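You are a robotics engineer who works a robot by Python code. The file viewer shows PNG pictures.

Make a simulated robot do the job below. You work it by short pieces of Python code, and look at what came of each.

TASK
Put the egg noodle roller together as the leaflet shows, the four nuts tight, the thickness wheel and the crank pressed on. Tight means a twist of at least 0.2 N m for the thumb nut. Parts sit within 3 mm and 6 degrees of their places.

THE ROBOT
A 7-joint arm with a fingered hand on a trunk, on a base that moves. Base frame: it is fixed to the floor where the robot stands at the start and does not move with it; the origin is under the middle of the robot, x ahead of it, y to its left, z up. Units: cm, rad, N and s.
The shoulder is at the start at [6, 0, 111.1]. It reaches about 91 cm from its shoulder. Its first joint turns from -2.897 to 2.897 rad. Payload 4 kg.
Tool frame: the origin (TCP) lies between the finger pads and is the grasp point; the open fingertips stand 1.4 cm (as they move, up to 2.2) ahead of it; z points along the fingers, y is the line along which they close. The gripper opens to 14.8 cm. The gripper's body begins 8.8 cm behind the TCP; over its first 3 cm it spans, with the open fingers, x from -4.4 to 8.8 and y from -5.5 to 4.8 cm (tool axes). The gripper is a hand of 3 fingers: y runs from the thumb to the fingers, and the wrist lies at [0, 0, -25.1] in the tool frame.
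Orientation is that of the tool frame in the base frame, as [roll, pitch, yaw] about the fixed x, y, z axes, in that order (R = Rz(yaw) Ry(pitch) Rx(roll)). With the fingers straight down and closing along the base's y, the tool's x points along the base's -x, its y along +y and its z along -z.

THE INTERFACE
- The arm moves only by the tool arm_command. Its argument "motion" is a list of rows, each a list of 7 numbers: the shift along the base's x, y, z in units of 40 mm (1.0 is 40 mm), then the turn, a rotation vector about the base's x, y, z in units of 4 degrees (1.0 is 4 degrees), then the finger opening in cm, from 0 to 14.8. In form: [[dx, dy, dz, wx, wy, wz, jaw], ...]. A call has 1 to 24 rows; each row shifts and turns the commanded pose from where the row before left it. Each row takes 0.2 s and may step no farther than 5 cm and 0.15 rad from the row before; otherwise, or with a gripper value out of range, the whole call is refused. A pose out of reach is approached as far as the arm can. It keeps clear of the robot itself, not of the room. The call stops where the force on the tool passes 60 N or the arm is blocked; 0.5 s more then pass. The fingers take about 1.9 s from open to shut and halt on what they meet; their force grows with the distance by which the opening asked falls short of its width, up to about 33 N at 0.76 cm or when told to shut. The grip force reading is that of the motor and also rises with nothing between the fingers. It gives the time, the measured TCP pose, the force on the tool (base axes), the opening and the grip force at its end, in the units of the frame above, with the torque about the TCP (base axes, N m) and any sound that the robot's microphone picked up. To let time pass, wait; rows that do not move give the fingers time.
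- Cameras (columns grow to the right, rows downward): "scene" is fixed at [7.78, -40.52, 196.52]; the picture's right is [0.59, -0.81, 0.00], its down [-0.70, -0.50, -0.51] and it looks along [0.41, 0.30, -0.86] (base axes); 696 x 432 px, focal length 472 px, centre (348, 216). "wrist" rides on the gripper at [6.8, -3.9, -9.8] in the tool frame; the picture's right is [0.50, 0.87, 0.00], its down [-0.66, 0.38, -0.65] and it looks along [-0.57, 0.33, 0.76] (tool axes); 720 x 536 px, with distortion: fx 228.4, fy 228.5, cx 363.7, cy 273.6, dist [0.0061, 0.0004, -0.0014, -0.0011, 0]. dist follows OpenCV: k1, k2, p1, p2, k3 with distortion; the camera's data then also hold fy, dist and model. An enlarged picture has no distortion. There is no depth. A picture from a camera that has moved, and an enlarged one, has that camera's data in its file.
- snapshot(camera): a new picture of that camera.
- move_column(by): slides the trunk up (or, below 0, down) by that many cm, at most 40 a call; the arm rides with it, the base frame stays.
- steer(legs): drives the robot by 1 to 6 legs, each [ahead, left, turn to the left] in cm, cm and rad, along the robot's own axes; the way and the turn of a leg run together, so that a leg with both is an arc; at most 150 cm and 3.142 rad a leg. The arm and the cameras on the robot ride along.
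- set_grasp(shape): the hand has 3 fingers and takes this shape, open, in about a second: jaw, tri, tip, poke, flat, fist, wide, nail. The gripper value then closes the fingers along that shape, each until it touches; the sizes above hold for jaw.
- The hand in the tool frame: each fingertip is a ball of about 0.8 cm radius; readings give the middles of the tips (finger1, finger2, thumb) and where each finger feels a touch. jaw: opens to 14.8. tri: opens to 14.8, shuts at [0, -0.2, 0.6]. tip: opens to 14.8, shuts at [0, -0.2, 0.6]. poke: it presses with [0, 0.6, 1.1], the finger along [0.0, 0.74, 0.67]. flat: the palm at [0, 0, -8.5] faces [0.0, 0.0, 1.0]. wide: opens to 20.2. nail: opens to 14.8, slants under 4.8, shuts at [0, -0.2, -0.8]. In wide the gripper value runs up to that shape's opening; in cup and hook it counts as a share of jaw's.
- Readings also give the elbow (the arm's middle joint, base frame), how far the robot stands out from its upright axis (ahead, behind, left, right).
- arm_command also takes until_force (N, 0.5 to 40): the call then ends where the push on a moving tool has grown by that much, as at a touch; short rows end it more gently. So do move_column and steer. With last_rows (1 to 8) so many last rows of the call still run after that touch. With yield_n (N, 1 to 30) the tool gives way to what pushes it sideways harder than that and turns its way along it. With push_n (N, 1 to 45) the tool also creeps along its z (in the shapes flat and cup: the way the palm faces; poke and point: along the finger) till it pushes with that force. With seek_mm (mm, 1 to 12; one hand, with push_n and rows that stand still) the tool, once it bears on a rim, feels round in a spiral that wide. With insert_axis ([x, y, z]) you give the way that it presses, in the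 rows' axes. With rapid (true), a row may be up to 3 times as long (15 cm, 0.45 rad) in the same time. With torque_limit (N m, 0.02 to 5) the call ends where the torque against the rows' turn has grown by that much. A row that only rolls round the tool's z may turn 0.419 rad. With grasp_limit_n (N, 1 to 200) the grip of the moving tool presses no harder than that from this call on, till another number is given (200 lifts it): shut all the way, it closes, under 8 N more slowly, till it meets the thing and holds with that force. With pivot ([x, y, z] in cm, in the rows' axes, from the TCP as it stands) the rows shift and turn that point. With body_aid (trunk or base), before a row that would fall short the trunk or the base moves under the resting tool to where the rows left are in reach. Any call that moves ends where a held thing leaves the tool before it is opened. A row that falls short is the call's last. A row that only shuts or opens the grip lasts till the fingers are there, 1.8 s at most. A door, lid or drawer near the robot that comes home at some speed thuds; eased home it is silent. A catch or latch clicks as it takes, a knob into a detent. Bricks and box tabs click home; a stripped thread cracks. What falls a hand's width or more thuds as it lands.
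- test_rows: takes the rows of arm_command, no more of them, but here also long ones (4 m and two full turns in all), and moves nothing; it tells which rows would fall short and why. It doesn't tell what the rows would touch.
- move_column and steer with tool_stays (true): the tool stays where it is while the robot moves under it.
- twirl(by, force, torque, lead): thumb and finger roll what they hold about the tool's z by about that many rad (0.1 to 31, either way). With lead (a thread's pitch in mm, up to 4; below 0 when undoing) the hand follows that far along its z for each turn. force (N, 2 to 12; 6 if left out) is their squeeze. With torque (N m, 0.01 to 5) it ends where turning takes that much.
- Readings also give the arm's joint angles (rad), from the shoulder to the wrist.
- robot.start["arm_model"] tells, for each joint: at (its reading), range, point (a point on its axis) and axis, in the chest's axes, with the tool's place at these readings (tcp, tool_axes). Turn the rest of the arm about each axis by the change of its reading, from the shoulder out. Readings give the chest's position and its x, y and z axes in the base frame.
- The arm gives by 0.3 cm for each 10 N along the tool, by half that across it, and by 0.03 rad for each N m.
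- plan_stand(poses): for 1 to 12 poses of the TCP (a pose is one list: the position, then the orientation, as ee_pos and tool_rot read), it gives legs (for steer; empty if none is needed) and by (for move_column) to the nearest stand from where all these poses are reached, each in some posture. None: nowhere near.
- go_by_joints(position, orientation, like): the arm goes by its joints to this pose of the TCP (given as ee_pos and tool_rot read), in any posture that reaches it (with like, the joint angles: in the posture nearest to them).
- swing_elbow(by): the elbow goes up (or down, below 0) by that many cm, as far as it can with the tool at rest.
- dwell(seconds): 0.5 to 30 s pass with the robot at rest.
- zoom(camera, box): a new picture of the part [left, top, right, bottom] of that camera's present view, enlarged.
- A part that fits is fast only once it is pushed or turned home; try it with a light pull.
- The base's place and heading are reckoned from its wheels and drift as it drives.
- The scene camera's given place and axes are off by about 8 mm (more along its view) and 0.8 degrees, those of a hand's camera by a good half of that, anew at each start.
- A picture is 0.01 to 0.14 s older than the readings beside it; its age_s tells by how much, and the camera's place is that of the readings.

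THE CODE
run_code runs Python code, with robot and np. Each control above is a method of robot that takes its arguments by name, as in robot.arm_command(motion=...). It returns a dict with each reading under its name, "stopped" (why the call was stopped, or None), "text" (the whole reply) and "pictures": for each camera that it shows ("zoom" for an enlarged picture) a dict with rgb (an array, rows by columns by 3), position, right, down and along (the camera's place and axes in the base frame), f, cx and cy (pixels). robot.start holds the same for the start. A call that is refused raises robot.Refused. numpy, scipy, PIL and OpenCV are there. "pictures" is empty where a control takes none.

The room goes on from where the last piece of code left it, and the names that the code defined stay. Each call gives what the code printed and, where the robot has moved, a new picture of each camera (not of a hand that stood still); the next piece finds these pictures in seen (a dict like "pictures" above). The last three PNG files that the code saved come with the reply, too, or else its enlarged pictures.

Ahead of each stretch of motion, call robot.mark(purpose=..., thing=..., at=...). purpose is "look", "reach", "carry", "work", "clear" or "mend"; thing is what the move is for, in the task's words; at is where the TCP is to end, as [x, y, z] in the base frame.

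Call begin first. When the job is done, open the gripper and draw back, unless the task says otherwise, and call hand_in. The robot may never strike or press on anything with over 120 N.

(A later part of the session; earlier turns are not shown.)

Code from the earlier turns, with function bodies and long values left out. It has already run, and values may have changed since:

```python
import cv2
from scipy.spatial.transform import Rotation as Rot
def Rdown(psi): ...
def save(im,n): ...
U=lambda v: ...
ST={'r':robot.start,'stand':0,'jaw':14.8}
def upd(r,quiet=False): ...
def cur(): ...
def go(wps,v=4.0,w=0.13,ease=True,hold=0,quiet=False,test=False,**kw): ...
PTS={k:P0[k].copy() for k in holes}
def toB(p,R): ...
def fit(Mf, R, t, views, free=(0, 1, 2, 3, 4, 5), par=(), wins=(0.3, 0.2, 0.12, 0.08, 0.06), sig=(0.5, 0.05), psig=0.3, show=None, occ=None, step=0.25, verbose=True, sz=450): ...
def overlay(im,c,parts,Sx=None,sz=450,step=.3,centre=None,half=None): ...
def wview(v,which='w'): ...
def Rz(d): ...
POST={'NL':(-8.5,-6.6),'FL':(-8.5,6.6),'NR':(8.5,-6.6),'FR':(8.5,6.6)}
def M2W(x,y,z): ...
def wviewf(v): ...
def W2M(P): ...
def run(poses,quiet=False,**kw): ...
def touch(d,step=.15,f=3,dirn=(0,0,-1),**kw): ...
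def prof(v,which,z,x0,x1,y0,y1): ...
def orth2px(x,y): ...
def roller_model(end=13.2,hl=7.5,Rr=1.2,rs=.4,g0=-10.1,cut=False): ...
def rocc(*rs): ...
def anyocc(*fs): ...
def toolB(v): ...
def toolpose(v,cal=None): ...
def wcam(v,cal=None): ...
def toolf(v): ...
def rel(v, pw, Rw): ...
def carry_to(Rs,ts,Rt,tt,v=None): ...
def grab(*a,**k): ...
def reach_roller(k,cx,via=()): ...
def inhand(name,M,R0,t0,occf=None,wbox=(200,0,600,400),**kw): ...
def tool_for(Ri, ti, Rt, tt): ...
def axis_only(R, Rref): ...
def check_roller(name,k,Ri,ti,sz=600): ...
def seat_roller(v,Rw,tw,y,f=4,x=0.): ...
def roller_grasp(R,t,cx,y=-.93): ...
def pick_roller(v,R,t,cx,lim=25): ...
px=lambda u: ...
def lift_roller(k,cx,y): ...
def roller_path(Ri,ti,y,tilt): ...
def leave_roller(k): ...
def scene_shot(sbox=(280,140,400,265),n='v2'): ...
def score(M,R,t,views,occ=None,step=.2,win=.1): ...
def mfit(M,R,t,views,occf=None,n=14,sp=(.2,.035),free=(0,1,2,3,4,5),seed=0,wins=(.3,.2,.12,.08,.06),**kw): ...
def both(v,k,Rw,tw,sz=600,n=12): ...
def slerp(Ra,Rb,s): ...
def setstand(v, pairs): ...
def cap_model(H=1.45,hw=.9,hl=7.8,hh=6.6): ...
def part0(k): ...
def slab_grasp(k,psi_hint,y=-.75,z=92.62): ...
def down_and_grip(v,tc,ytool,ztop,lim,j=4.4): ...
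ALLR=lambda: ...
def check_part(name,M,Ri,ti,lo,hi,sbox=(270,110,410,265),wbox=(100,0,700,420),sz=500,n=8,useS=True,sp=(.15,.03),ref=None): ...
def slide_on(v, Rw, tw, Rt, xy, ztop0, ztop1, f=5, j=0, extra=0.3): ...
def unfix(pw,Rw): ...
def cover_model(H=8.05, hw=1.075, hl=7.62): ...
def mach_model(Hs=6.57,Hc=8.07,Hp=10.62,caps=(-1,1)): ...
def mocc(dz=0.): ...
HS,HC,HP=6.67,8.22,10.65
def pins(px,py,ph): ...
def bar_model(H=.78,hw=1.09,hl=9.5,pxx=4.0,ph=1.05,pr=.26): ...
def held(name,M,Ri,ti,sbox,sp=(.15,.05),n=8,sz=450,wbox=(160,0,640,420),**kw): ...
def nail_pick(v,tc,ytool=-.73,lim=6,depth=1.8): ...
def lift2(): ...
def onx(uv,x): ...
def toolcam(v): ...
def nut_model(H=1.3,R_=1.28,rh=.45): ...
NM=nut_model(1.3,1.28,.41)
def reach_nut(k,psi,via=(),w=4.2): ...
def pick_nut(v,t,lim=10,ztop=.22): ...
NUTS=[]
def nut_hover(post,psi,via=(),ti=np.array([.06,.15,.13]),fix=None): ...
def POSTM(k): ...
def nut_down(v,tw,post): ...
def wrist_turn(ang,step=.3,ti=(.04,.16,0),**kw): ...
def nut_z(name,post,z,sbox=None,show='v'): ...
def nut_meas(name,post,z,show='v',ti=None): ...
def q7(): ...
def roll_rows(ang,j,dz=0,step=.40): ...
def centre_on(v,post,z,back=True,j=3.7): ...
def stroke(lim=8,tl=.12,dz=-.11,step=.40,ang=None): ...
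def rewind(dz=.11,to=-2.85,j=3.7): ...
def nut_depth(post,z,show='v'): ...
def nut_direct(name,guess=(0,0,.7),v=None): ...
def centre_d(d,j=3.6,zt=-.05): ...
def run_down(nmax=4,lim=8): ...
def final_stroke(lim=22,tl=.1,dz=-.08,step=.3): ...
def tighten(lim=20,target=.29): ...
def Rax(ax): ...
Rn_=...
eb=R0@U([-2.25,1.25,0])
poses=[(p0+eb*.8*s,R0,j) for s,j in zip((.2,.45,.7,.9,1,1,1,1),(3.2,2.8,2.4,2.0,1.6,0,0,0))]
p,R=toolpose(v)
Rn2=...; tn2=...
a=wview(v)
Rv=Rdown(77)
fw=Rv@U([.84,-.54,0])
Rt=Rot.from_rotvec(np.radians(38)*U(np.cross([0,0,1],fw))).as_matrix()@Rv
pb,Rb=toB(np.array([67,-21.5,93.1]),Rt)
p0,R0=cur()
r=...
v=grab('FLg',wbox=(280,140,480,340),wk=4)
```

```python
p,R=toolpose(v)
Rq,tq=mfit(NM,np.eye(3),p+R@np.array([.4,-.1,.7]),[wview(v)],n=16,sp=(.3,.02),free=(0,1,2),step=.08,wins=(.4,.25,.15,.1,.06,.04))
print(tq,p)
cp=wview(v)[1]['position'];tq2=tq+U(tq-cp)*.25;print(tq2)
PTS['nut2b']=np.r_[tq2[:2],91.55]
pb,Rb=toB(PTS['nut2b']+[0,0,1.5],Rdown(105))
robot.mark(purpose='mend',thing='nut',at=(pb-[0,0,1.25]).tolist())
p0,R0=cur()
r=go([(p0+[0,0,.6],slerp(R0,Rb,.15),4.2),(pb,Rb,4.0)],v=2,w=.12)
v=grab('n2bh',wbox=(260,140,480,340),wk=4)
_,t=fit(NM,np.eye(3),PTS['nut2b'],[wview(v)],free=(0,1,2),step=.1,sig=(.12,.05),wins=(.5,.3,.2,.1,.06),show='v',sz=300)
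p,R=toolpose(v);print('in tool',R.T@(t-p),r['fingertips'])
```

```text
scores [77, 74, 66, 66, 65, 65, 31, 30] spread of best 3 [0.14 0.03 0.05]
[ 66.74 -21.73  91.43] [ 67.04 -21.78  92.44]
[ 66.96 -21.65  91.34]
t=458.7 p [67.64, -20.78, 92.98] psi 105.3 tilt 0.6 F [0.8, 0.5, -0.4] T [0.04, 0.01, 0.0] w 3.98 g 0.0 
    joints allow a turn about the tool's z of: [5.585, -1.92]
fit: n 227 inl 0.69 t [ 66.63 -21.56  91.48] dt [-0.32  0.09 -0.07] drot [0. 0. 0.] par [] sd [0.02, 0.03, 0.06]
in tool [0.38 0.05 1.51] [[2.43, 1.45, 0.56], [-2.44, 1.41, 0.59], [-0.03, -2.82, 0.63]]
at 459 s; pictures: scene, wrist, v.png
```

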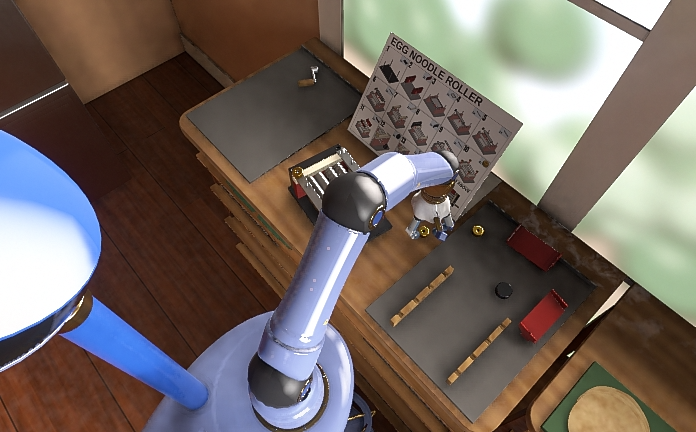

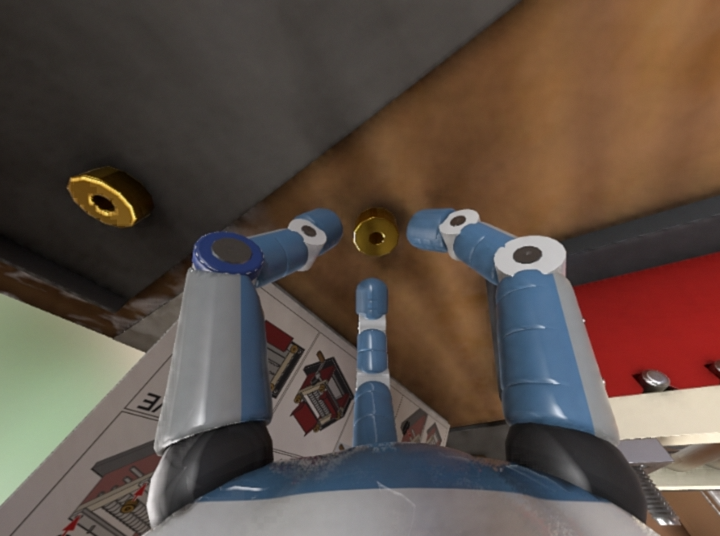

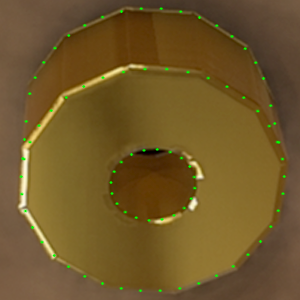

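```python
cpos=wview(v)[1]['position'];t=t+U(t-cpos)*.1
r=pick_nut(v,t,lim=10,ztop=.28)
ok=len(r['touch'])==3 and 2.1<r['gripper_width']<2.5
if ok:
    p,R=cur()
    robot.mark(purpose='carry',thing='nut',at=toB(M2W(*POST['FL'],HP+1.3),Rdown(180))[0].tolist())
    via=[(p+[0,0,2],R),(p+[-.5,1,11],Rdown(122)),(np.array([67,-13,107.5]),Rdown(142)),(np.array([67.5,-5,108.]),Rdown(160))]
    v,Rw,tw=nut_hover('FL',180,via,ti=np.array([.02,.05,.2]),fix=True)
    print(q7(),W2M(toolf(v)[0]),ST['r']['fingertips'])
```

```text
t=459.8 p [67.37, -20.73, 91.68] psi 105.3 tilt 0.6 F [-0.5, 1.1, 0.6] T [0.01, -0.01, 0.02] w 3.98 g 0.0 
    joints allow a turn about the tool's z of: [5.585, -1.92]
t=461.4 p [67.36, -20.73, 91.66] psi 105.3 tilt 0.6 F [0.1, 0.3, 0.6] T [-0.03, 0.01, -0.01] w 2.17 g 7.2 
    mean force: [-0.15, 0.02, 0.17]
    touch: [[1.19, 0.73, 0.66], [-1.22, 0.72, 0.56], [0.02, -1.08, 0.58]]
    joints allow a turn about the tool's z of: [5.585, -1.92]
tips [[1.58, 1.0, 0.65], [-1.75, 1.04, 0.55], [0.05, -1.66, 0.6]]
t=464.5 p [69.38, 6.53, 104.91] psi -179.3 tilt 0.5 F [-0.4, 0.6, -0.7] T [-0.01, 0.03, -0.03] w 2.02 g 6.5 
    touch: [[1.2, 0.69, 0.6], [-1.19, 0.71, 0.48], [0.02, -1.0, 0.64]]
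    joints allow a turn about the tool's z of: [6.109, -0.524]
fit: n 791 inl 0.90 t [59.64  0.2  91.69] dt [-0.35  0.08  0.08] drot [0.   0.   0.08] par [] sd [0.01, 0.01, 0.01, 0.05]
scores [47, 46, 45, 45, 44, 39] spread of best 3 [0. 0. 0.]
nut [ 0.15  0.05 13.17] in tool [0.08 0.19 0.13]
-2.642 [-8.5   6.79 13.3 ] [[1.58, 1.0, 0.65], [-1.75, 1.04, 0.55], [0.05, -1.66, 0.6]]
at 464 s; pictures: scene, wrist, v.png
```

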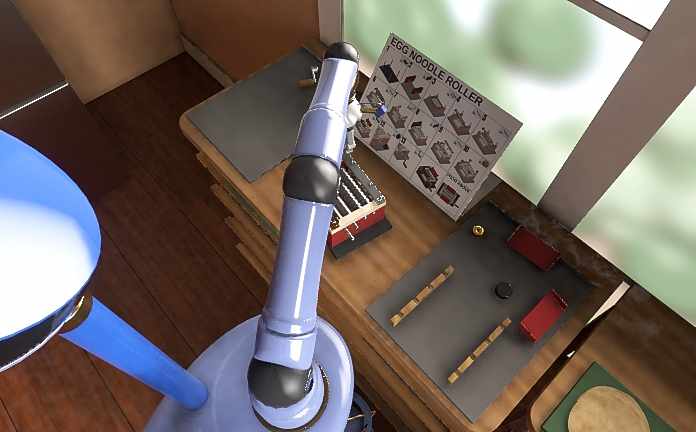

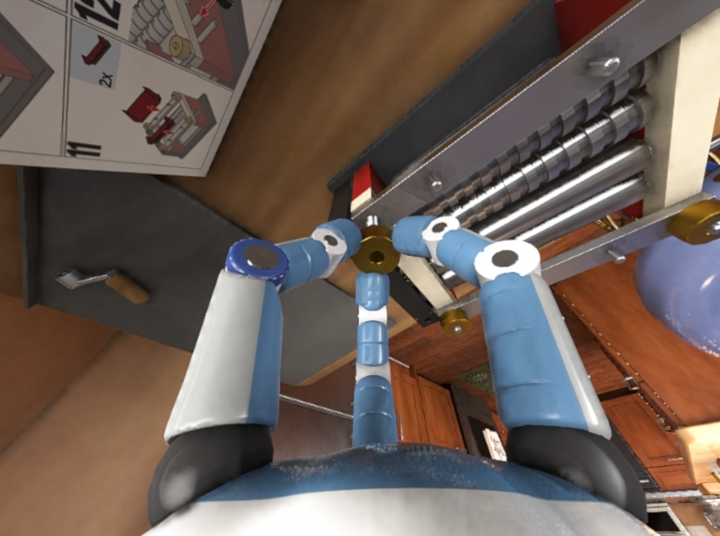

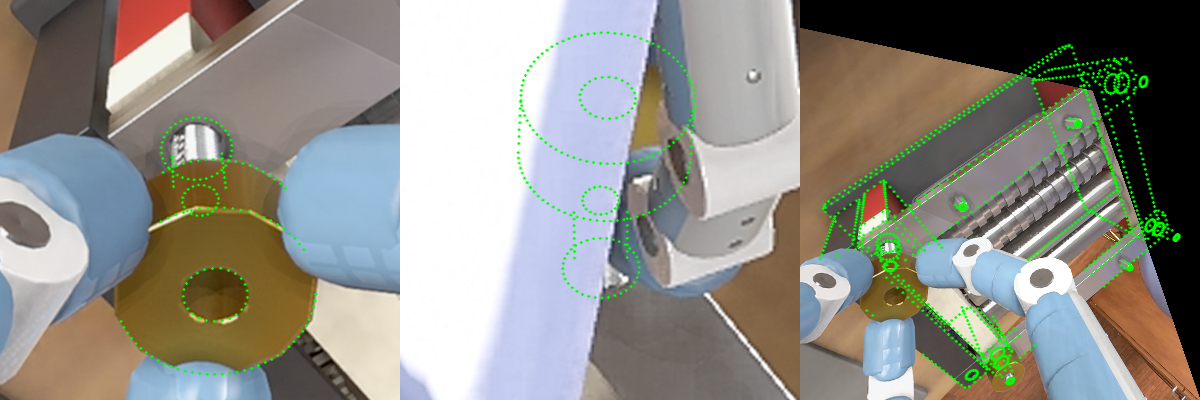

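```python
def nut_down2(v,tw,post,f=5):
    cp=wviewf(v)[1]['position'];tw=tw+U(tw-cp)*.2
    pn,Rn=carry_to(np.eye(3),tw,np.eye(3),M2W(*POST[post],HP+.4+1.3),v)
    r=run([(pn+[0,0,.25],Rn,0),(pn+[0,0,.05],Rn,0)]+[(pn-[0,0,z],Rn,0) for z in np.arange(.1,1.11,.125)],until_force=f)
    zb=HP+.4-(pn[2]-r['ee_pos'][2])
    print('nut bottom at about %.2f'%zb,r['fingertips'],'xy off',(np.array(r['ee_pos'])-pn)[:2]);return r,zb
ZO=cur()[0][2]-W2M(toolf(v)[0])[2];print('ZO',ZO)
r,zb=nut_down2(v,tw,'FL')
v=grab('FLi',wbox=(300,170,440,310),wk=6);save(v['wi'],'v')
```

```text
ZO 91.6085262857741
t=467.0 p [69.54, 6.49, 103.27] psi -179.4 tilt 0.4 F [-0.1, -1.0, -0.6] T [0.02, 0.0, -0.03] w 2.05 g 7.4 
    touch: [[1.19, 0.71, 0.56], [-1.2, 0.7, 0.47], [0.05, -1.1, 0.53]]
    joints allow a turn about the tool's z of: [6.109, -0.524]
nut bottom at about 10.07 [[1.58, 1.0, 0.65], [-1.75, 1.04, 0.55], [0.05, -1.66, 0.6]] xy off [ 0.08 -0.1 ]
at 467 s; pictures: scene, wrist, v.png
```

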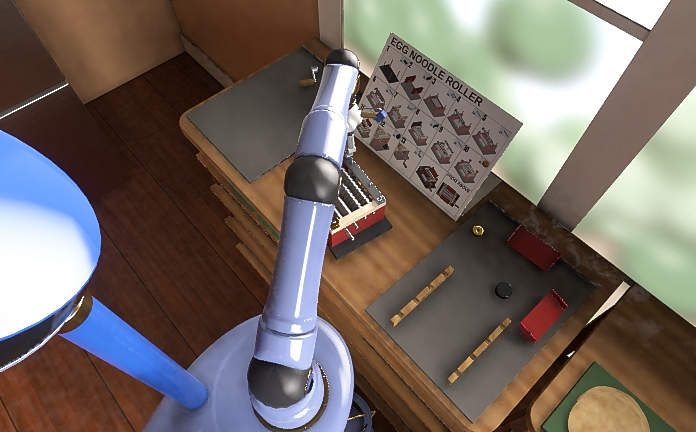

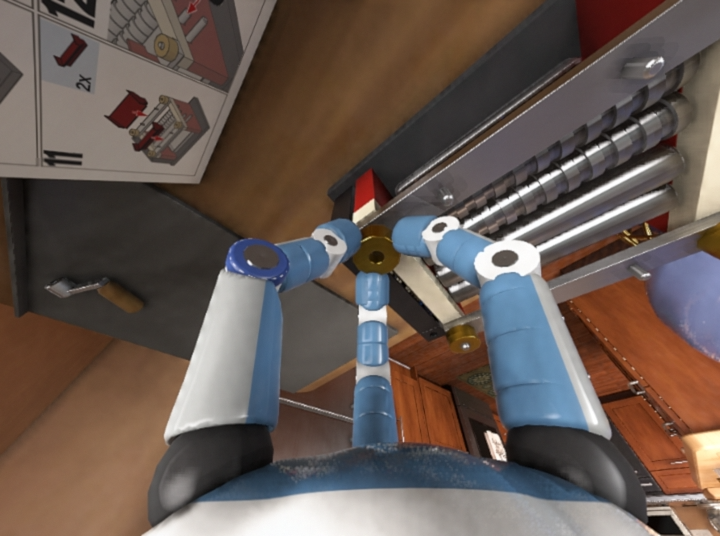

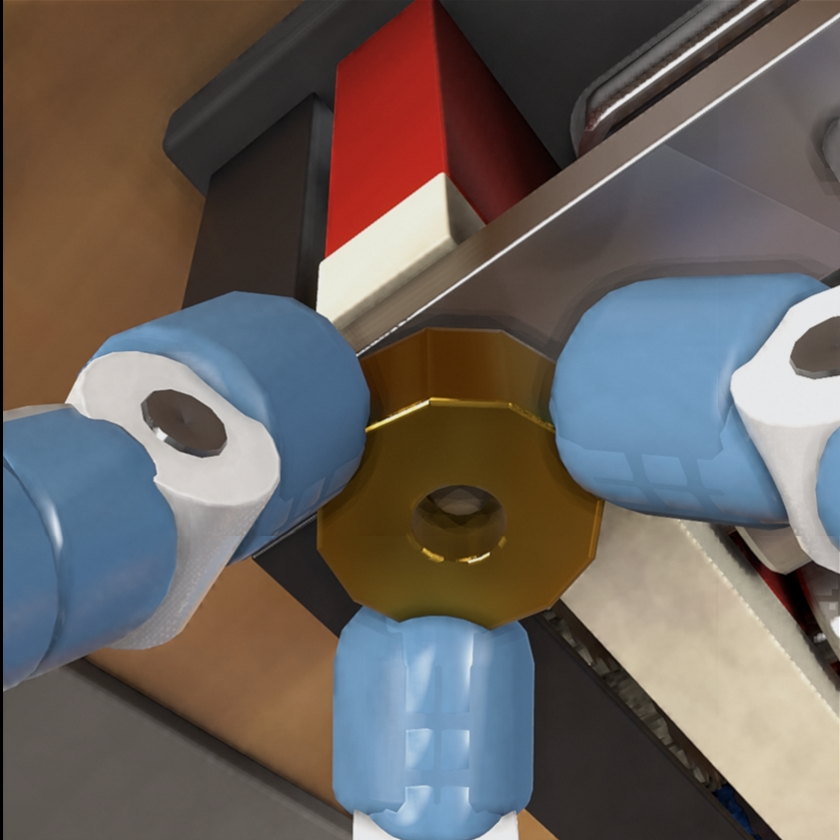

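```python
ZO=91.67
def run_down(nmax=4,lim=8,up=.08):
    for i in range(nmax):
        r=stroke(lim,.13)
        if r['stopped'] or abs(r['force'][2])>6 or np.hypot(*r['force'][:2])>8 or len(r['touch'])<3: return r
        r=rewind(up)
    return r
p,R=cur()
robot.mark(purpose='work',thing='nut',at=[p[0],p[1],ZO+10.65])
r=centre_d([0,.2,p[2]-ZO-10.78],zt=0)
v_,d=nut_direct('FLj',(0,0,0))
print(W2M(cur()[0]))
if np.hypot(d[0],d[1])<.3 and abs(d[2])<.45:
    r=run_down(4)
    v_,d=nut_direct('FLk',(0,0,.3));upd(ST['r'])
```

```text
t=468.1 p [69.47, 6.28, 102.42] psi -167.4 tilt 0.3 F [0.2, 0.6, -0.3] T [-0.01, 0.0, -0.01] w 3.72 g 0.1 
    joints allow a turn about the tool's z of: [6.283, -0.175]
scores [71, 71, 70, 70, 70, 70, 70, 70] spread of best 3 [0. 0. 0.]
nut top in tool [ 0.07  0.01 -0.38]
[-9.19  6.6  10.81]
t=472.7 p [69.23, 6.38, 102.27] psi -133.1 tilt 0.1 F [-0.7, -1.8, -0.2] T [0.01, 0.02, 0.03] w 2.22 g 7.9 
    touch: [[1.19, 0.57, 0.46], [-1.07, 0.74, 0.56], [-0.08, -1.29, 0.64]]
    joints allow a turn about the tool's z of: [0.698, -5.934]
turned 5.26 [[1.59, 0.94, 0.53], [-1.55, 0.99, 0.59], [-0.01, -1.8, 0.6]]
t=481.1 p [69.29, 6.47, 102.29] psi -135.5 tilt 0.1 F [1.9, 0.1, 0.6] T [0.06, 0.03, -0.01] w 2.05 g 6.8 
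    touch: [[1.21, 0.59, 0.47], [-1.1, 0.7, 0.56], [-0.15, -1.31, 0.54]]
    joints allow a turn about the tool's z of: [0.524, -5.934]
turned 4.96 [[1.64, 1.0, 0.49], [-1.63, 0.84, 0.6], [0.03, -1.79, 0.53]]
t=489.5 p [69.3, 6.44, 102.35] psi -134.6 tilt 0.4 F [-0.7, -1.5, 0.3] T [-0.01, 0.01, 0.03] w 2.4 g 8.3 
    touch: [[1.14, 0.6, 0.44], [-1.05, 0.62, 0.53], [-0.11, -1.29, 0.54]]
    joints allow a turn about the tool's z of: [0.698, -5.934]
turned 4.93 [[1.6, 0.95, 0.46], [-1.67, 0.88, 0.51], [0.05, -1.99, 0.55]]
t=498.5 p [69.31, 6.48, 102.41] psi -134.3 tilt 0.2 F [0.7, -1.1, 0.6] T [-0.03, 0.02, 0.03] w 2.44 g 8.2 
    touch: [[1.05, 0.69, 0.47], [-1.2, 0.71, 0.49], [-0.09, -1.29, 0.56]]
    joints allow a turn about the tool's z of: [0.698, -5.934]
turned 4.92 [[1.66, 0.91, 0.46], [-1.67, 0.93, 0.51], [0.01, -1.81, 0.52]]
scores [67, 67, 67, 67, 67, 67, 67, 67] spread of best 3 [0. 0. 0.]
nut top in tool [ 0.13 -0.06 -0.01]
t=503.0 p [69.26, 6.49, 102.35] psi 170.0 tilt 0.1 F [-0.3, 0.5, 0.7] T [0.01, -0.03, -0.01] w 3.77 g 0.0 
    joints allow a turn about the tool's z of: [5.934, -0.698]
at 503 s; pictures: scene, wrist, v.png
```

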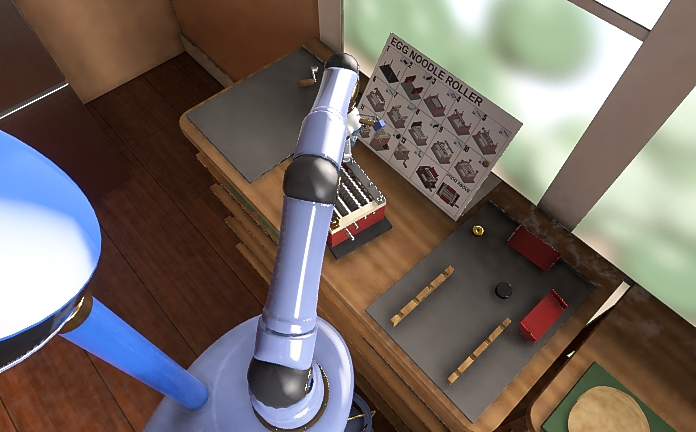

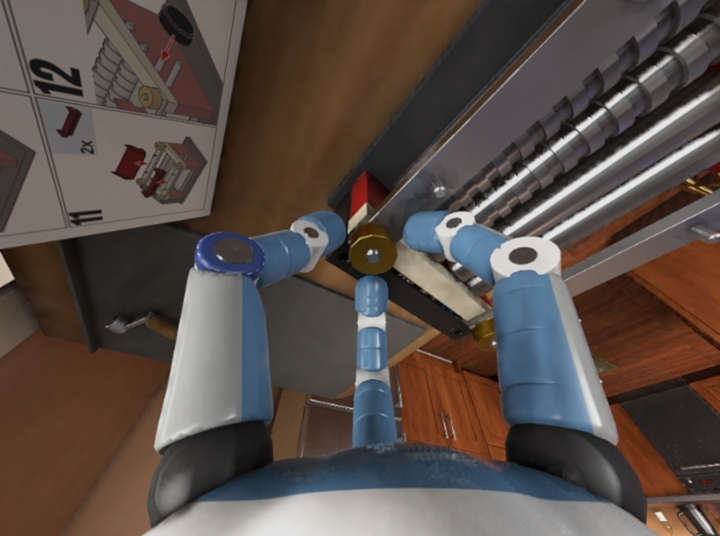

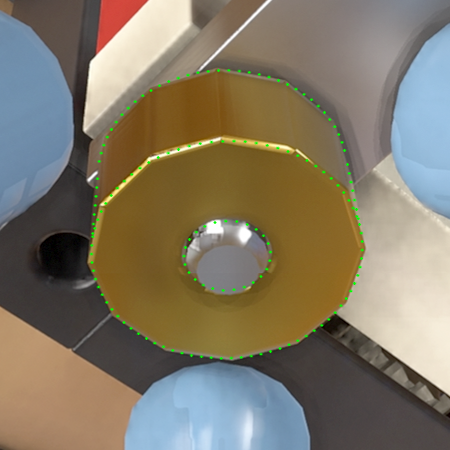

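```python
r=final_stroke(12,.13,-.1,.36)
print(r['touch'])
if max(t_[2] for t_ in r['touch'])<.9:
    r=rewind(0.0,to=q7()-2.2)
    r=tighten()
v=grab('FLm',wbox=(300,170,440,310),wk=4);save(v['wi'],'v')
```

```text
t=507.8 p [69.28, 6.4, 102.3] psi -134.4 tilt 0.2 F [-2.4, -2.4, -0.1] T [0.06, 0.0, 0.08] w 2.43 g 12.2 
    touch: [[1.15, 0.7, 0.44], [-1.05, 0.72, 0.45], [0.06, -1.3, 0.51]]
    joints allow a turn about the tool's z of: [0.698, -5.934]
asked 5.31 turned 5.31 q7 2.46 [[1.54, 0.93, 0.47], [-1.49, 1.02, 0.64], [-0.02, -1.9, 0.48]]
[[1.15, 0.7, 0.44], [-1.05, 0.72, 0.45], [0.06, -1.3, 0.51]]
t=513.2 p [69.38, 6.19, 102.26] psi -50.5 tilt 0.1 F [-1.1, -1.6, -0.3] T [-0.02, 0.01, 0.15] w 2.37 g 19.8 STOP: stopped in row 7: the torque grew by the amount asked; the commanded pose is now the measured one
    touch: [[1.24, 0.51, 0.56], [-1.0, 0.79, 0.5], [0.13, -1.46, 0.53]]
    joints allow a turn about the tool's z of: [2.094, -4.538]
turned 0.74 q7 1.09 [[1.6, 0.72, 0.49], [-1.36, 1.04, 0.43], [0.06, -1.75, 0.56]]
t=514.5 p [69.38, 6.19, 102.25] psi -59.8 tilt 0.3 F [-0.8, -0.2, 1.7] T [-0.01, -0.01, 0.28] w 2.38 g 19.8 STOP: stopped in row 4: the torque grew by the amount asked; the commanded pose is now the measured one
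    touch: [[1.1, 0.63, 0.53], [-1.15, 0.64, 0.54], [0.11, -1.45, 0.49]]
    joints allow a turn about the tool's z of: [1.92, -4.712]
turned 0.16 q7 1.25 [[1.6, 0.72, 0.49], [-1.52, 0.94, 0.56], [0.06, -1.75, 0.56]]
at 514 s; pictures: scene, wrist, v.png
```

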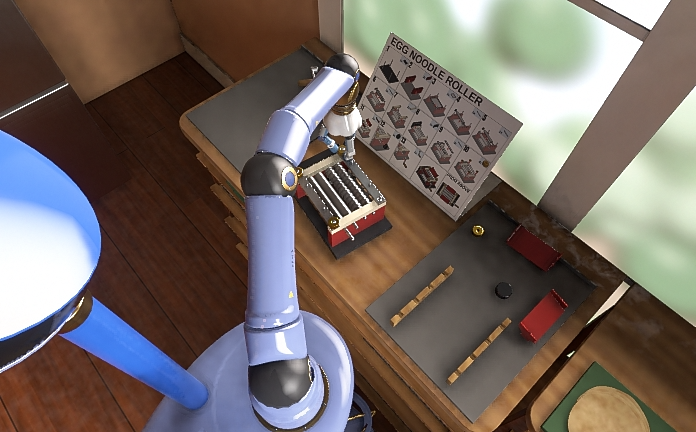

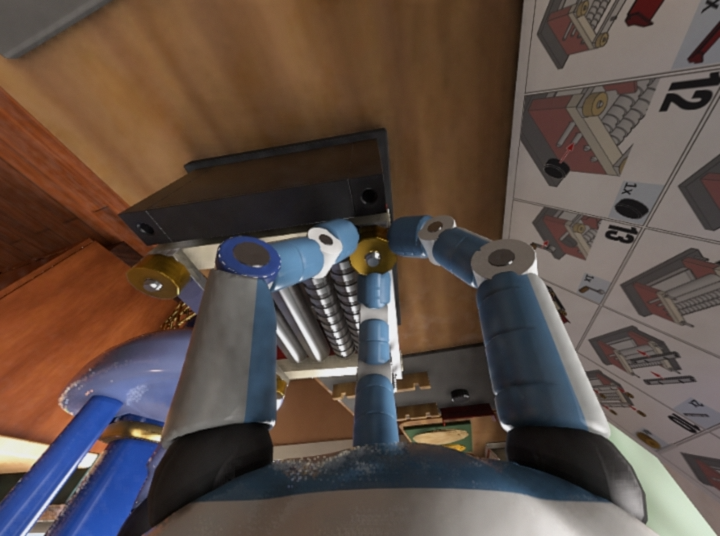

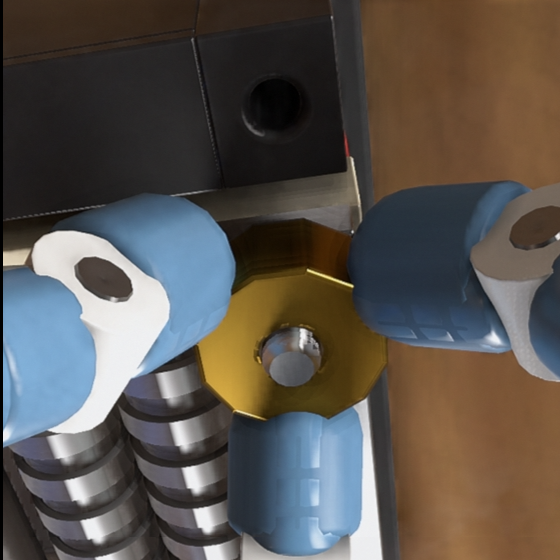

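```python
r=upd(robot.arm_command(motion=roll_rows(.05,0,0,.05)+[[0,0,0,0,0,0,0]]))
if r['ft_torque'][2]>.26:
    NUTS.append(M2W(-8.5,6.6,10.33))
    p,R=cur()
    robot.mark(purpose='clear',thing='nut',at=(p+[0,0,4]).tolist())
    r=run([(p,R,3.8),(p+[0,0,1],R,3.8)],quiet=True)
    pb,Rb=toB(PTS['nut1']+[0,0,1.5],Rdown(100))
    via=[(p+[-.5,-1.5,4.5],Rdown(-50),4.0),(np.array([68,-14,107.5]),Rdown(20),4.0),(pb+[-3,1,11],Rdown(80),4.0)]
    go(via+[(pb+[0,0,3.5],Rb,4.1),(pb,Rb,3.8)],test=True)
print(PTS['nut1'],PTS.keys())
```

```text
t=514.9 p [69.39, 6.19, 102.25] psi -62.3 tilt 0.4 F [0.0, -0.2, 0.5] T [-0.01, -0.01, 0.33] w 2.4 g 19.9 
    touch: [[1.09, 0.64, 0.52], [-1.27, 0.58, 0.57], [0.06, -1.39, 0.52]]
    joints allow a turn about the tool's z of: [1.92, -4.712]
24 every row is in reach
fingertips at the last pose, as now bent (base frame): [[73.0, -31.4, 93.0], [77.6, -30.5, 93.0], [75.9, -35.0, 93.1]]
[ 74.78 -32.9   92.09] dict_keys(['capA_1', 'capA_2', 'capB_1', 'capB_2', 'barA_1', 'barA_2', 'barB_1', 'barB_2', 'sideA_1', 'sideA_2', 'sideB_1', 'sideB_2', 'cover_1', 'cover_2', 'NLt', 'NLb', 'FLt', 'FLb', 'NRt', 'NRb', 'FRt', 'FRb', 'nut1', 'nut2', 'nut3', 'nut4', 'wheel', 'rk1', 'rk2', 'rk3', 'rk4', 'nut2b'])
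at 517 s; pictures: scene, wrist
```

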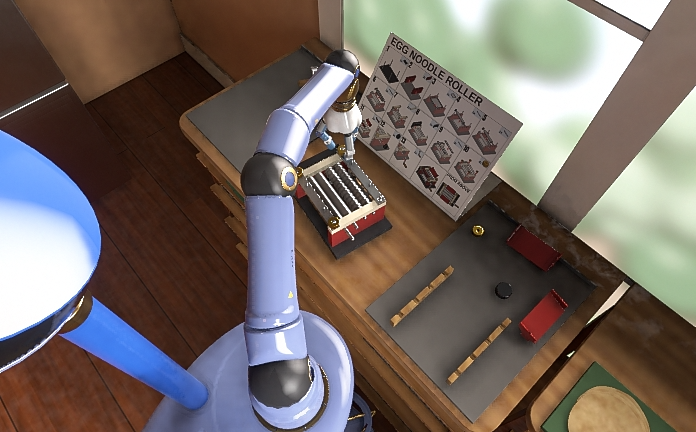

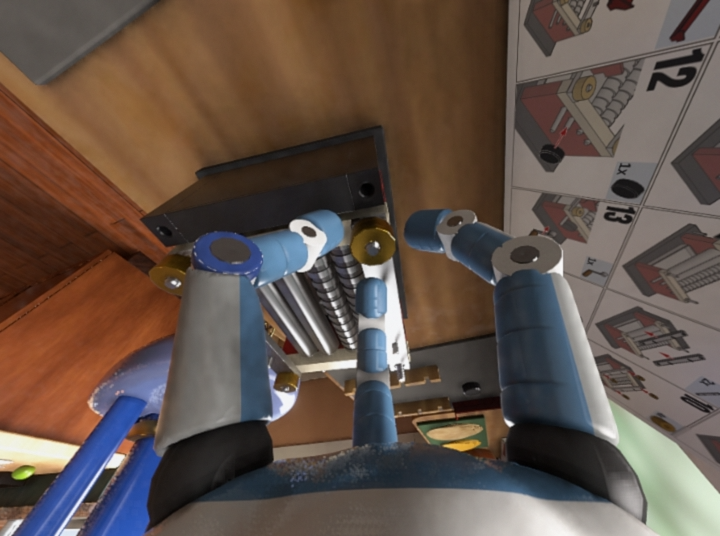

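```python
p,R=cur()
pb,Rb=toB(PTS['nut1']+[0,0,1.5],Rdown(55))
via=[(p+[-.5,-1.5,3.5],Rdown(-54),4.0),(np.array([68,-14,107.5]),Rdown(-2),4.0),(pb+[-3,-.5,11],Rdown(46),4.0)]
v,t=reach_nut('nut1',55,via,3.8)
vc=grab('ch1b',wbox=(0,100,360,450),wk=3)
a=wview(v);save(overlay(a[0],a[1],[(NM,np.eye(3),t)],None,400,.15,t,2.2),'v')
```

```text
t=520.9 p [75.49, -32.38, 93.59] psi 55.5 tilt 0.3 F [-0.2, 0.0, 0.2] T [0.0, 0.0, -0.03] w 3.84 g 0.0 
    joints allow a turn about the tool's z of: [4.712, -2.094]
fit: n 193 inl 0.88 t [ 74.55 -32.67  92.52] dt [-0.23  0.23  0.43] drot [0. 0. 0.] par [] sd [0.04, 0.01, 0.06]
in tool [0.43 0.2  1.05] [[2.29, 1.29, 0.62], [-2.32, 1.36, 0.6], [-0.07, -2.75, 0.52]]
at 521 s; pictures: scene, wrist, v.png
```

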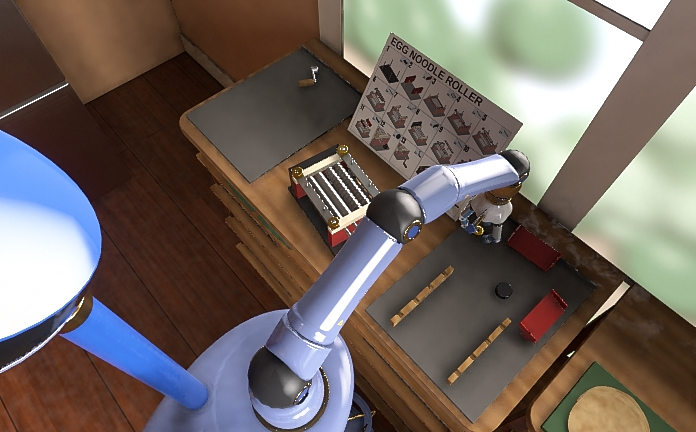

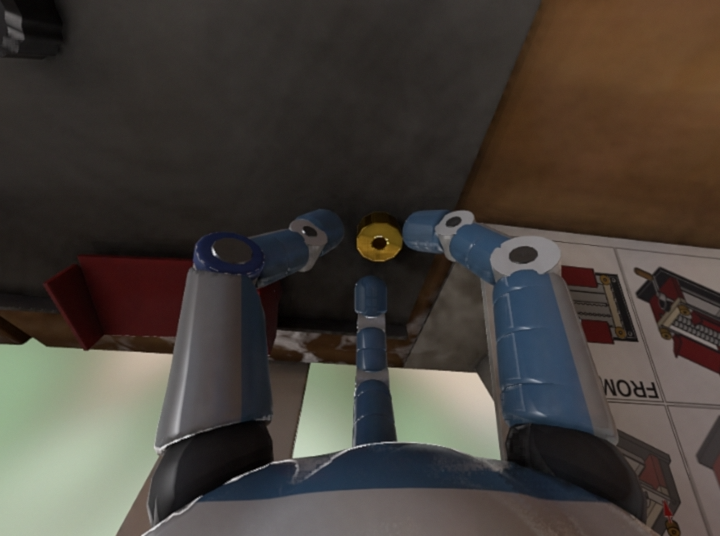

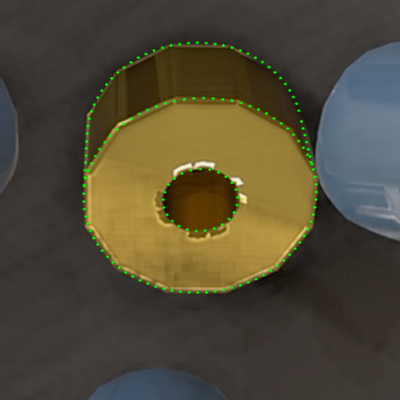

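```python
cpos=wview(v)[1]['position'];t=t+U(t-cpos)*.28
r=pick_nut(v,t,lim=10,ztop=.22)
ok=len(r['touch'])==3 and 2.0<r['gripper_width']<2.5
if ok:
    p,R=cur()
    robot.mark(purpose='carry',thing='nut',at=toB(M2W(*POST['FR'],HP+1.3),Rdown(165))[0].tolist())
    via=[(p+[-.2,0,2],R),(p+[-4,0,8],Rdown(78)),(np.array([67.5,-24,106.]),Rdown(125))]
    v,Rw,tw=nut_hover('FR',165,via,ti=np.array([.02,.05,.2]),fix=True)
    print(q7(),W2M(toolf(v)[0]),ST['r']['fingertips'])
```

```text
t=522.0 p [75.29, -31.91, 92.63] psi 55.5 tilt 0.3 F [0.1, -0.3, -0.4] T [-0.02, -0.01, -0.01] w 3.84 g 0.1 
    joints allow a turn about the tool's z of: [4.712, -2.094]
t=523.8 p [75.29, -31.91, 92.61] psi 55.5 tilt 0.3 F [1.2, -0.1, -0.9] T [0.01, 0.03, 0.02] w 2.21 g 10.2 
    mean force: [0.12, -0.07, 0.36]
    touch: [[1.24, 0.69, 0.47], [-1.12, 0.71, 0.52], [0.0, -1.19, 0.61]]
    joints allow a turn about the tool's z of: [4.712, -2.094]
tips [[1.6, 1.01, 0.54], [-1.61, 0.94, 0.6], [-0.03, -1.78, 0.54]]
t=527.8 p [63.52, -9.65, 104.97] psi 165.4 tilt 0.3 F [0.8, 0.2, -0.7] T [0.01, -0.02, 0.0] w 2.21 g 10.0 
    touch: [[1.1, 0.79, 0.57], [-1.26, 0.78, 0.53], [0.01, -1.19, 0.66]]
    joints allow a turn about the tool's z of: [6.283, -0.524]
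fit: n 1034 inl 0.96 t [59.72  0.08 91.75] dt [-0.26 -0.04  0.14] drot [0.   0.   0.07] par [] sd [0.01, 0.01, 0.01, 0.05]
scores [49, 49, 49, 48, 48, 47] spread of best 3 [0. 0. 0.]
nut [ 0.06  0.2  13.02] in tool [0.03 0.08 0.15]
-2.63 [ 8.52  6.87 13.17] [[1.6, 1.01, 0.54], [-1.61, 0.94, 0.6], [-0.03, -1.78, 0.54]]
at 528 s; pictures: scene, wrist, v.png
```

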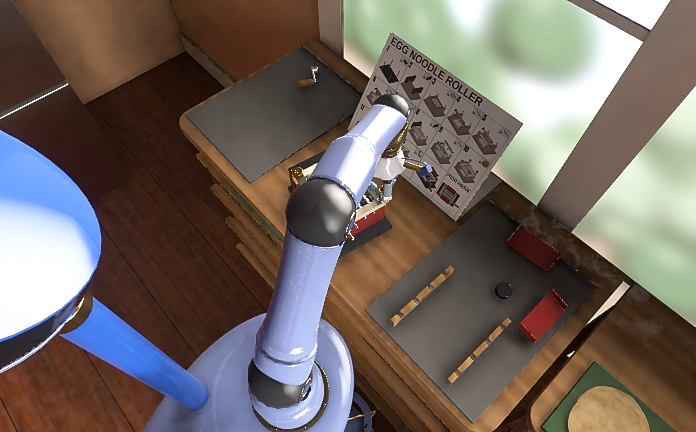

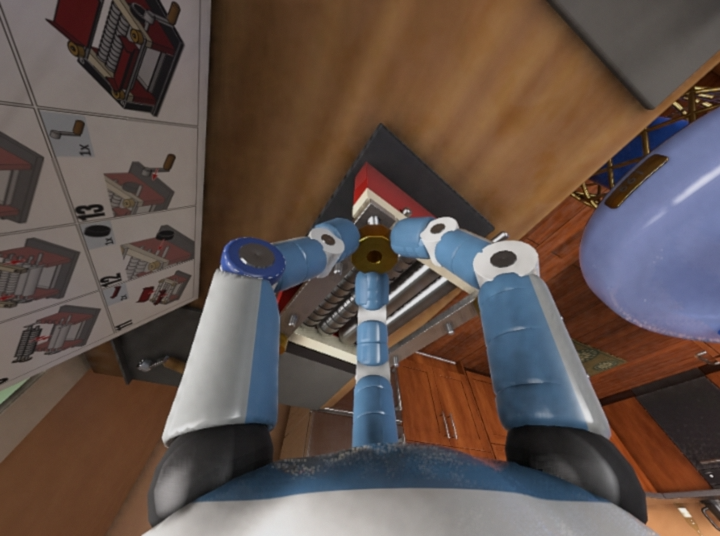

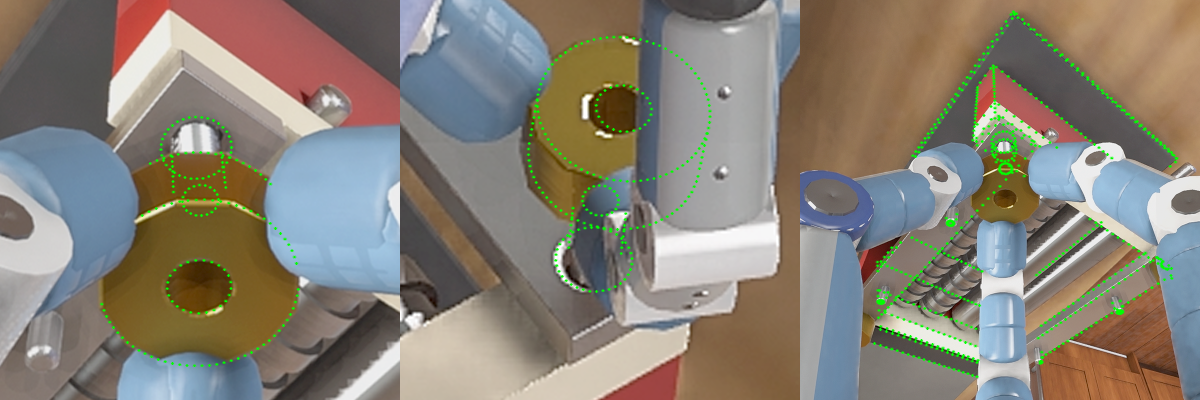

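```python
print('ZO',cur()[0][2]-W2M(toolf(v)[0])[2])
r,zb=nut_down2(v,tw,'FR')
v=grab('FRi',wbox=(300,170,440,310),wk=4);save(v['wi'],'v')
```

```text
ZO 91.79680552567812
t=530.3 p [63.45, -9.58, 103.2] psi 165.3 tilt 0.3 F [-1.3, 0.9, 0.1] T [0.04, 0.02, 0.0] w 2.22 g 9.4 
    touch: [[1.09, 0.74, 0.45], [-1.22, 0.72, 0.63], [0.01, -1.2, 0.59]]
    joints allow a turn about the tool's z of: [6.283, -1.047]
nut bottom at about 9.79 [[1.6, 1.01, 0.54], [-1.61, 0.94, 0.6], [-0.03, -1.78, 0.54]] xy off [0.05 0.06]
at 530 s; pictures: scene, wrist, v.png
```

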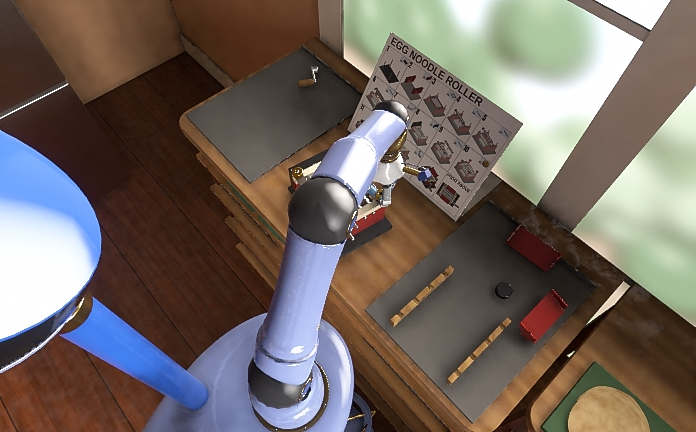

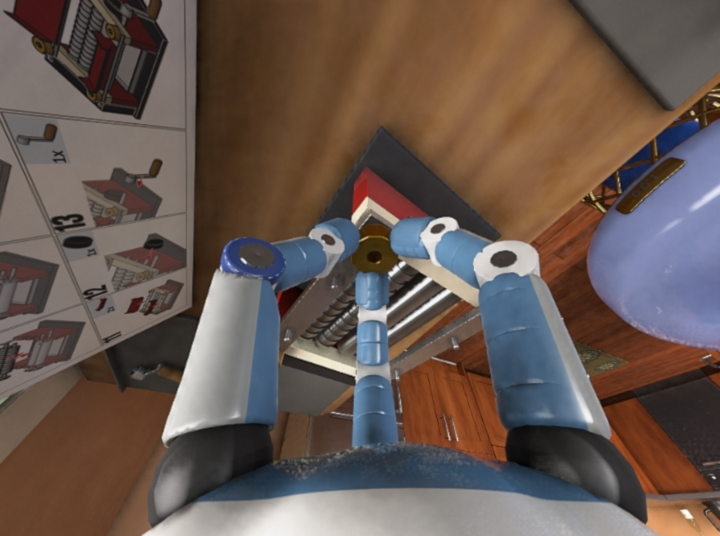

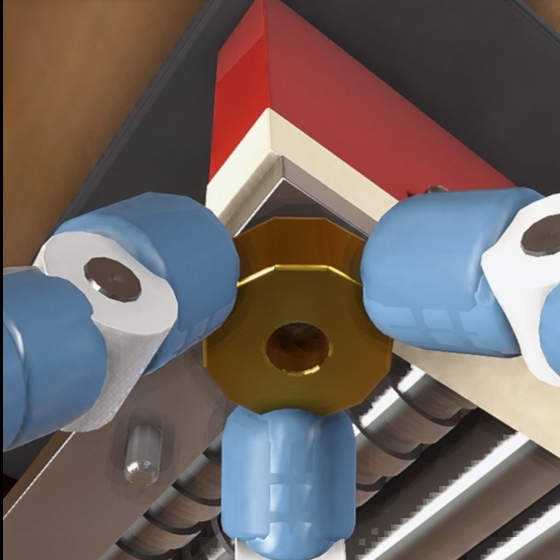

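```python
ZO=91.69
p,R=cur()
robot.mark(purpose='work',thing='nut',at=[p[0],p[1],ZO+10.65])
r=centre_d([0,.08,p[2]-ZO-10.78],zt=0)
v_,d=nut_direct('FRj',(0,0,0))
if np.hypot(d[0],d[1])<.3 and abs(d[2])<.5:
    r=run_down(4)
    v_,d=nut_direct('FRk',(0,0,.1));upd(ST['r'])
```

```text
t=531.4 p [63.45, -9.45, 102.49] psi 178.4 tilt 0.2 F [0.3, -0.9, -0.4] T [0.02, -0.02, -0.01] w 3.5 g 0.2 
    joints allow a turn about the tool's z of: [6.283, -0.175]
scores [70, 69, 69, 69, 69, 69, 69, 68] spread of best 3 [0.   0.01 0.01]
nut top in tool [ 0.16  0.03 -0.28]
t=535.7 p [63.41, -9.62, 102.38] psi -147.8 tilt 0.3 F [-0.5, -0.3, -0.4] T [0.02, 0.03, 0.03] w 2.36 g 7.9 
    touch: [[1.19, 0.62, 0.46], [-1.18, 0.72, 0.46], [-0.11, -1.31, 0.6]]
    joints allow a turn about the tool's z of: [1.047, -5.934]
turned 5.17 [[1.68, 1.05, 0.54], [-1.61, 0.97, 0.57], [-0.04, -1.79, 0.61]]
t=544.3 p [63.37, -9.55, 102.32] psi -150.1 tilt 0.4 F [1.0, 0.5, 0.6] T [-0.02, 0.0, 0.03] w 2.19 g 5.9 
    touch: [[1.18, 0.7, 0.61], [-1.06, 0.77, 0.59], [-0.08, -1.17, 0.59]]
    joints allow a turn about the tool's z of: [0.873, -5.934]
turned 4.74 [[1.63, 1.06, 0.59], [-1.54, 0.92, 0.59], [0.04, -1.75, 0.66]]
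t=552.6 p [63.4, -9.45, 102.43] psi -148.7 tilt 0.5 F [1.0, -0.1, 0.9] T [-0.01, 0.04, 0.05] w 1.86 g 5.6 
    touch: [[1.24, 0.71, 0.63], [-1.08, 0.73, 0.63], [0.02, -1.2, 0.69]]
    joints allow a turn about the tool's z of: [1.047, -5.934]
turned 4.70 [[1.72, 1.04, 0.64], [-1.56, 0.97, 0.54], [0.02, -1.77, 0.71]]
t=561.6 p [63.31, -9.53, 102.39] psi -149.8 tilt 0.2 F [-0.9, -0.5, -0.2] T [-0.02, -0.01, 0.03] w 2.16 g 5.1 
    touch: [[1.19, 0.74, 0.65], [-1.14, 0.57, 0.59], [0.11, -1.31, 0.6]]
    joints allow a turn about the tool's z of: [0.873, -5.934]
turned 4.73 [[1.74, 0.95, 0.54], [-1.68, 0.89, 0.56], [0.0, -1.84, 0.54]]
scores [58, 58, 58, 58, 58, 58, 58, 58] spread of best 3 [0. 0. 0.]
nut top in tool [0.1  0.07 0.23]
t=565.9 p [63.34, -9.49, 102.47] psi 149.3 tilt 0.3 F [0.0, 0.0, -0.5] T [0.0, 0.03, -0.02] w 3.59 g 0.1 
    joints allow a turn about the tool's z of: [6.109, -0.698]
at 566 s; pictures: scene, wrist, v.png
```

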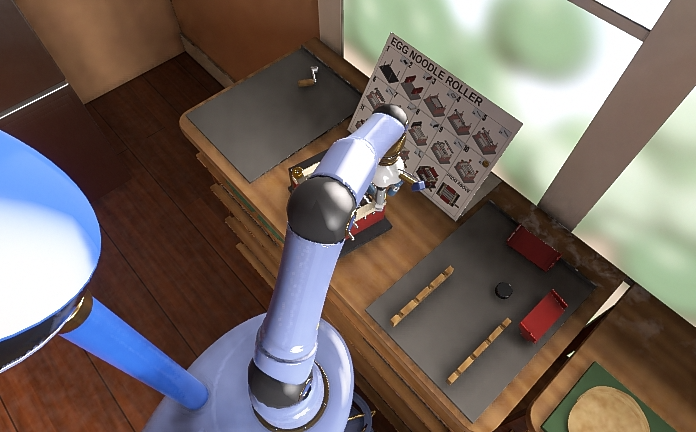

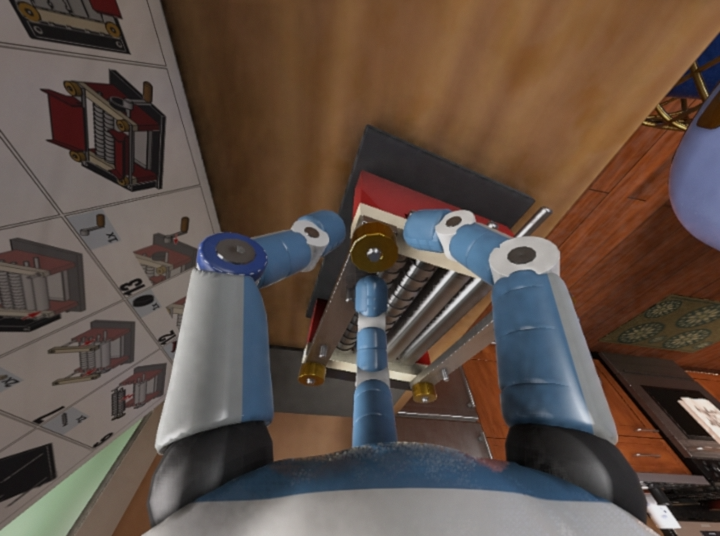

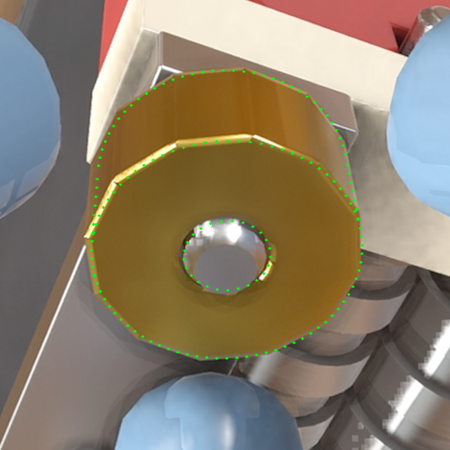

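```python
ang=2.85-q7();ST['jaw']=0
r=upd(robot.arm_command(motion=[[0,0,-.14/4,0,0,0,3.6],[0,0,0,0,0,0,0],[0,0,0,0,0,0,0]]+roll_rows(ang,0,-.08,.36),grasp_limit_n=12,torque_limit=.13))
if len(r['touch'])==3 and max(t_[2] for t_ in r['touch'])<.9:
    r=rewind(0.0,to=q7()-2.2)
    r=tighten(target=.31)
v=grab('FRm',wbox=(300,170,440,310),wk=4);save(v['wi'],'v')
```

```text
t=570.8 p [63.33, -9.53, 102.25] psi -149.2 tilt 0.6 F [-0.4, 0.7, -0.1] T [-0.03, 0.02, 0.06] w 2.31 g 11.8 
    touch: [[1.29, 0.74, 0.53], [-1.1, 0.67, 0.49], [0.08, -1.29, 0.4]]
    joints allow a turn about the tool's z of: [1.047, -5.934]
t=576.2 p [63.45, -9.51, 102.26] psi -58.3 tilt 0.7 F [2.9, 2.1, -1.0] T [-0.11, 0.02, 0.17] w 1.95 g 19.9 STOP: stopped in row 6: the torque grew by the amount asked; the commanded pose is now the measured one
    touch: [[1.08, 0.27, 0.67], [-0.96, 0.97, 0.92], [-0.03, -1.29, 0.49]]
    joints allow a turn about the tool's z of: [2.618, -4.363]
turned 0.62 q7 0.97 [[1.46, 0.29, 0.42], [-1.04, 1.39, 0.51], [0.0, -1.62, 0.46]]
t=577.6 p [63.21, -8.99, 102.21] psi -68.2 tilt 0.6 F [-6.5, 7.1, 0.4] T [0.01, 0.04, 0.03] w 1.63 g 19.5 STOP: stopped in row 4: the torque grew by the amount asked; the commanded pose is now the measured one
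    touch: [-, -, [-0.41, -1.07, 0.12]]
    joints allow a turn about the tool's z of: [2.443, -4.538]
turned 0.17 q7 1.13 [[-1.1, 0.45, -0.74], [-0.95, -1.17, -0.34], [-0.03, -1.22, 0.3]]
at 578 s; pictures: scene, wrist, v.png
```

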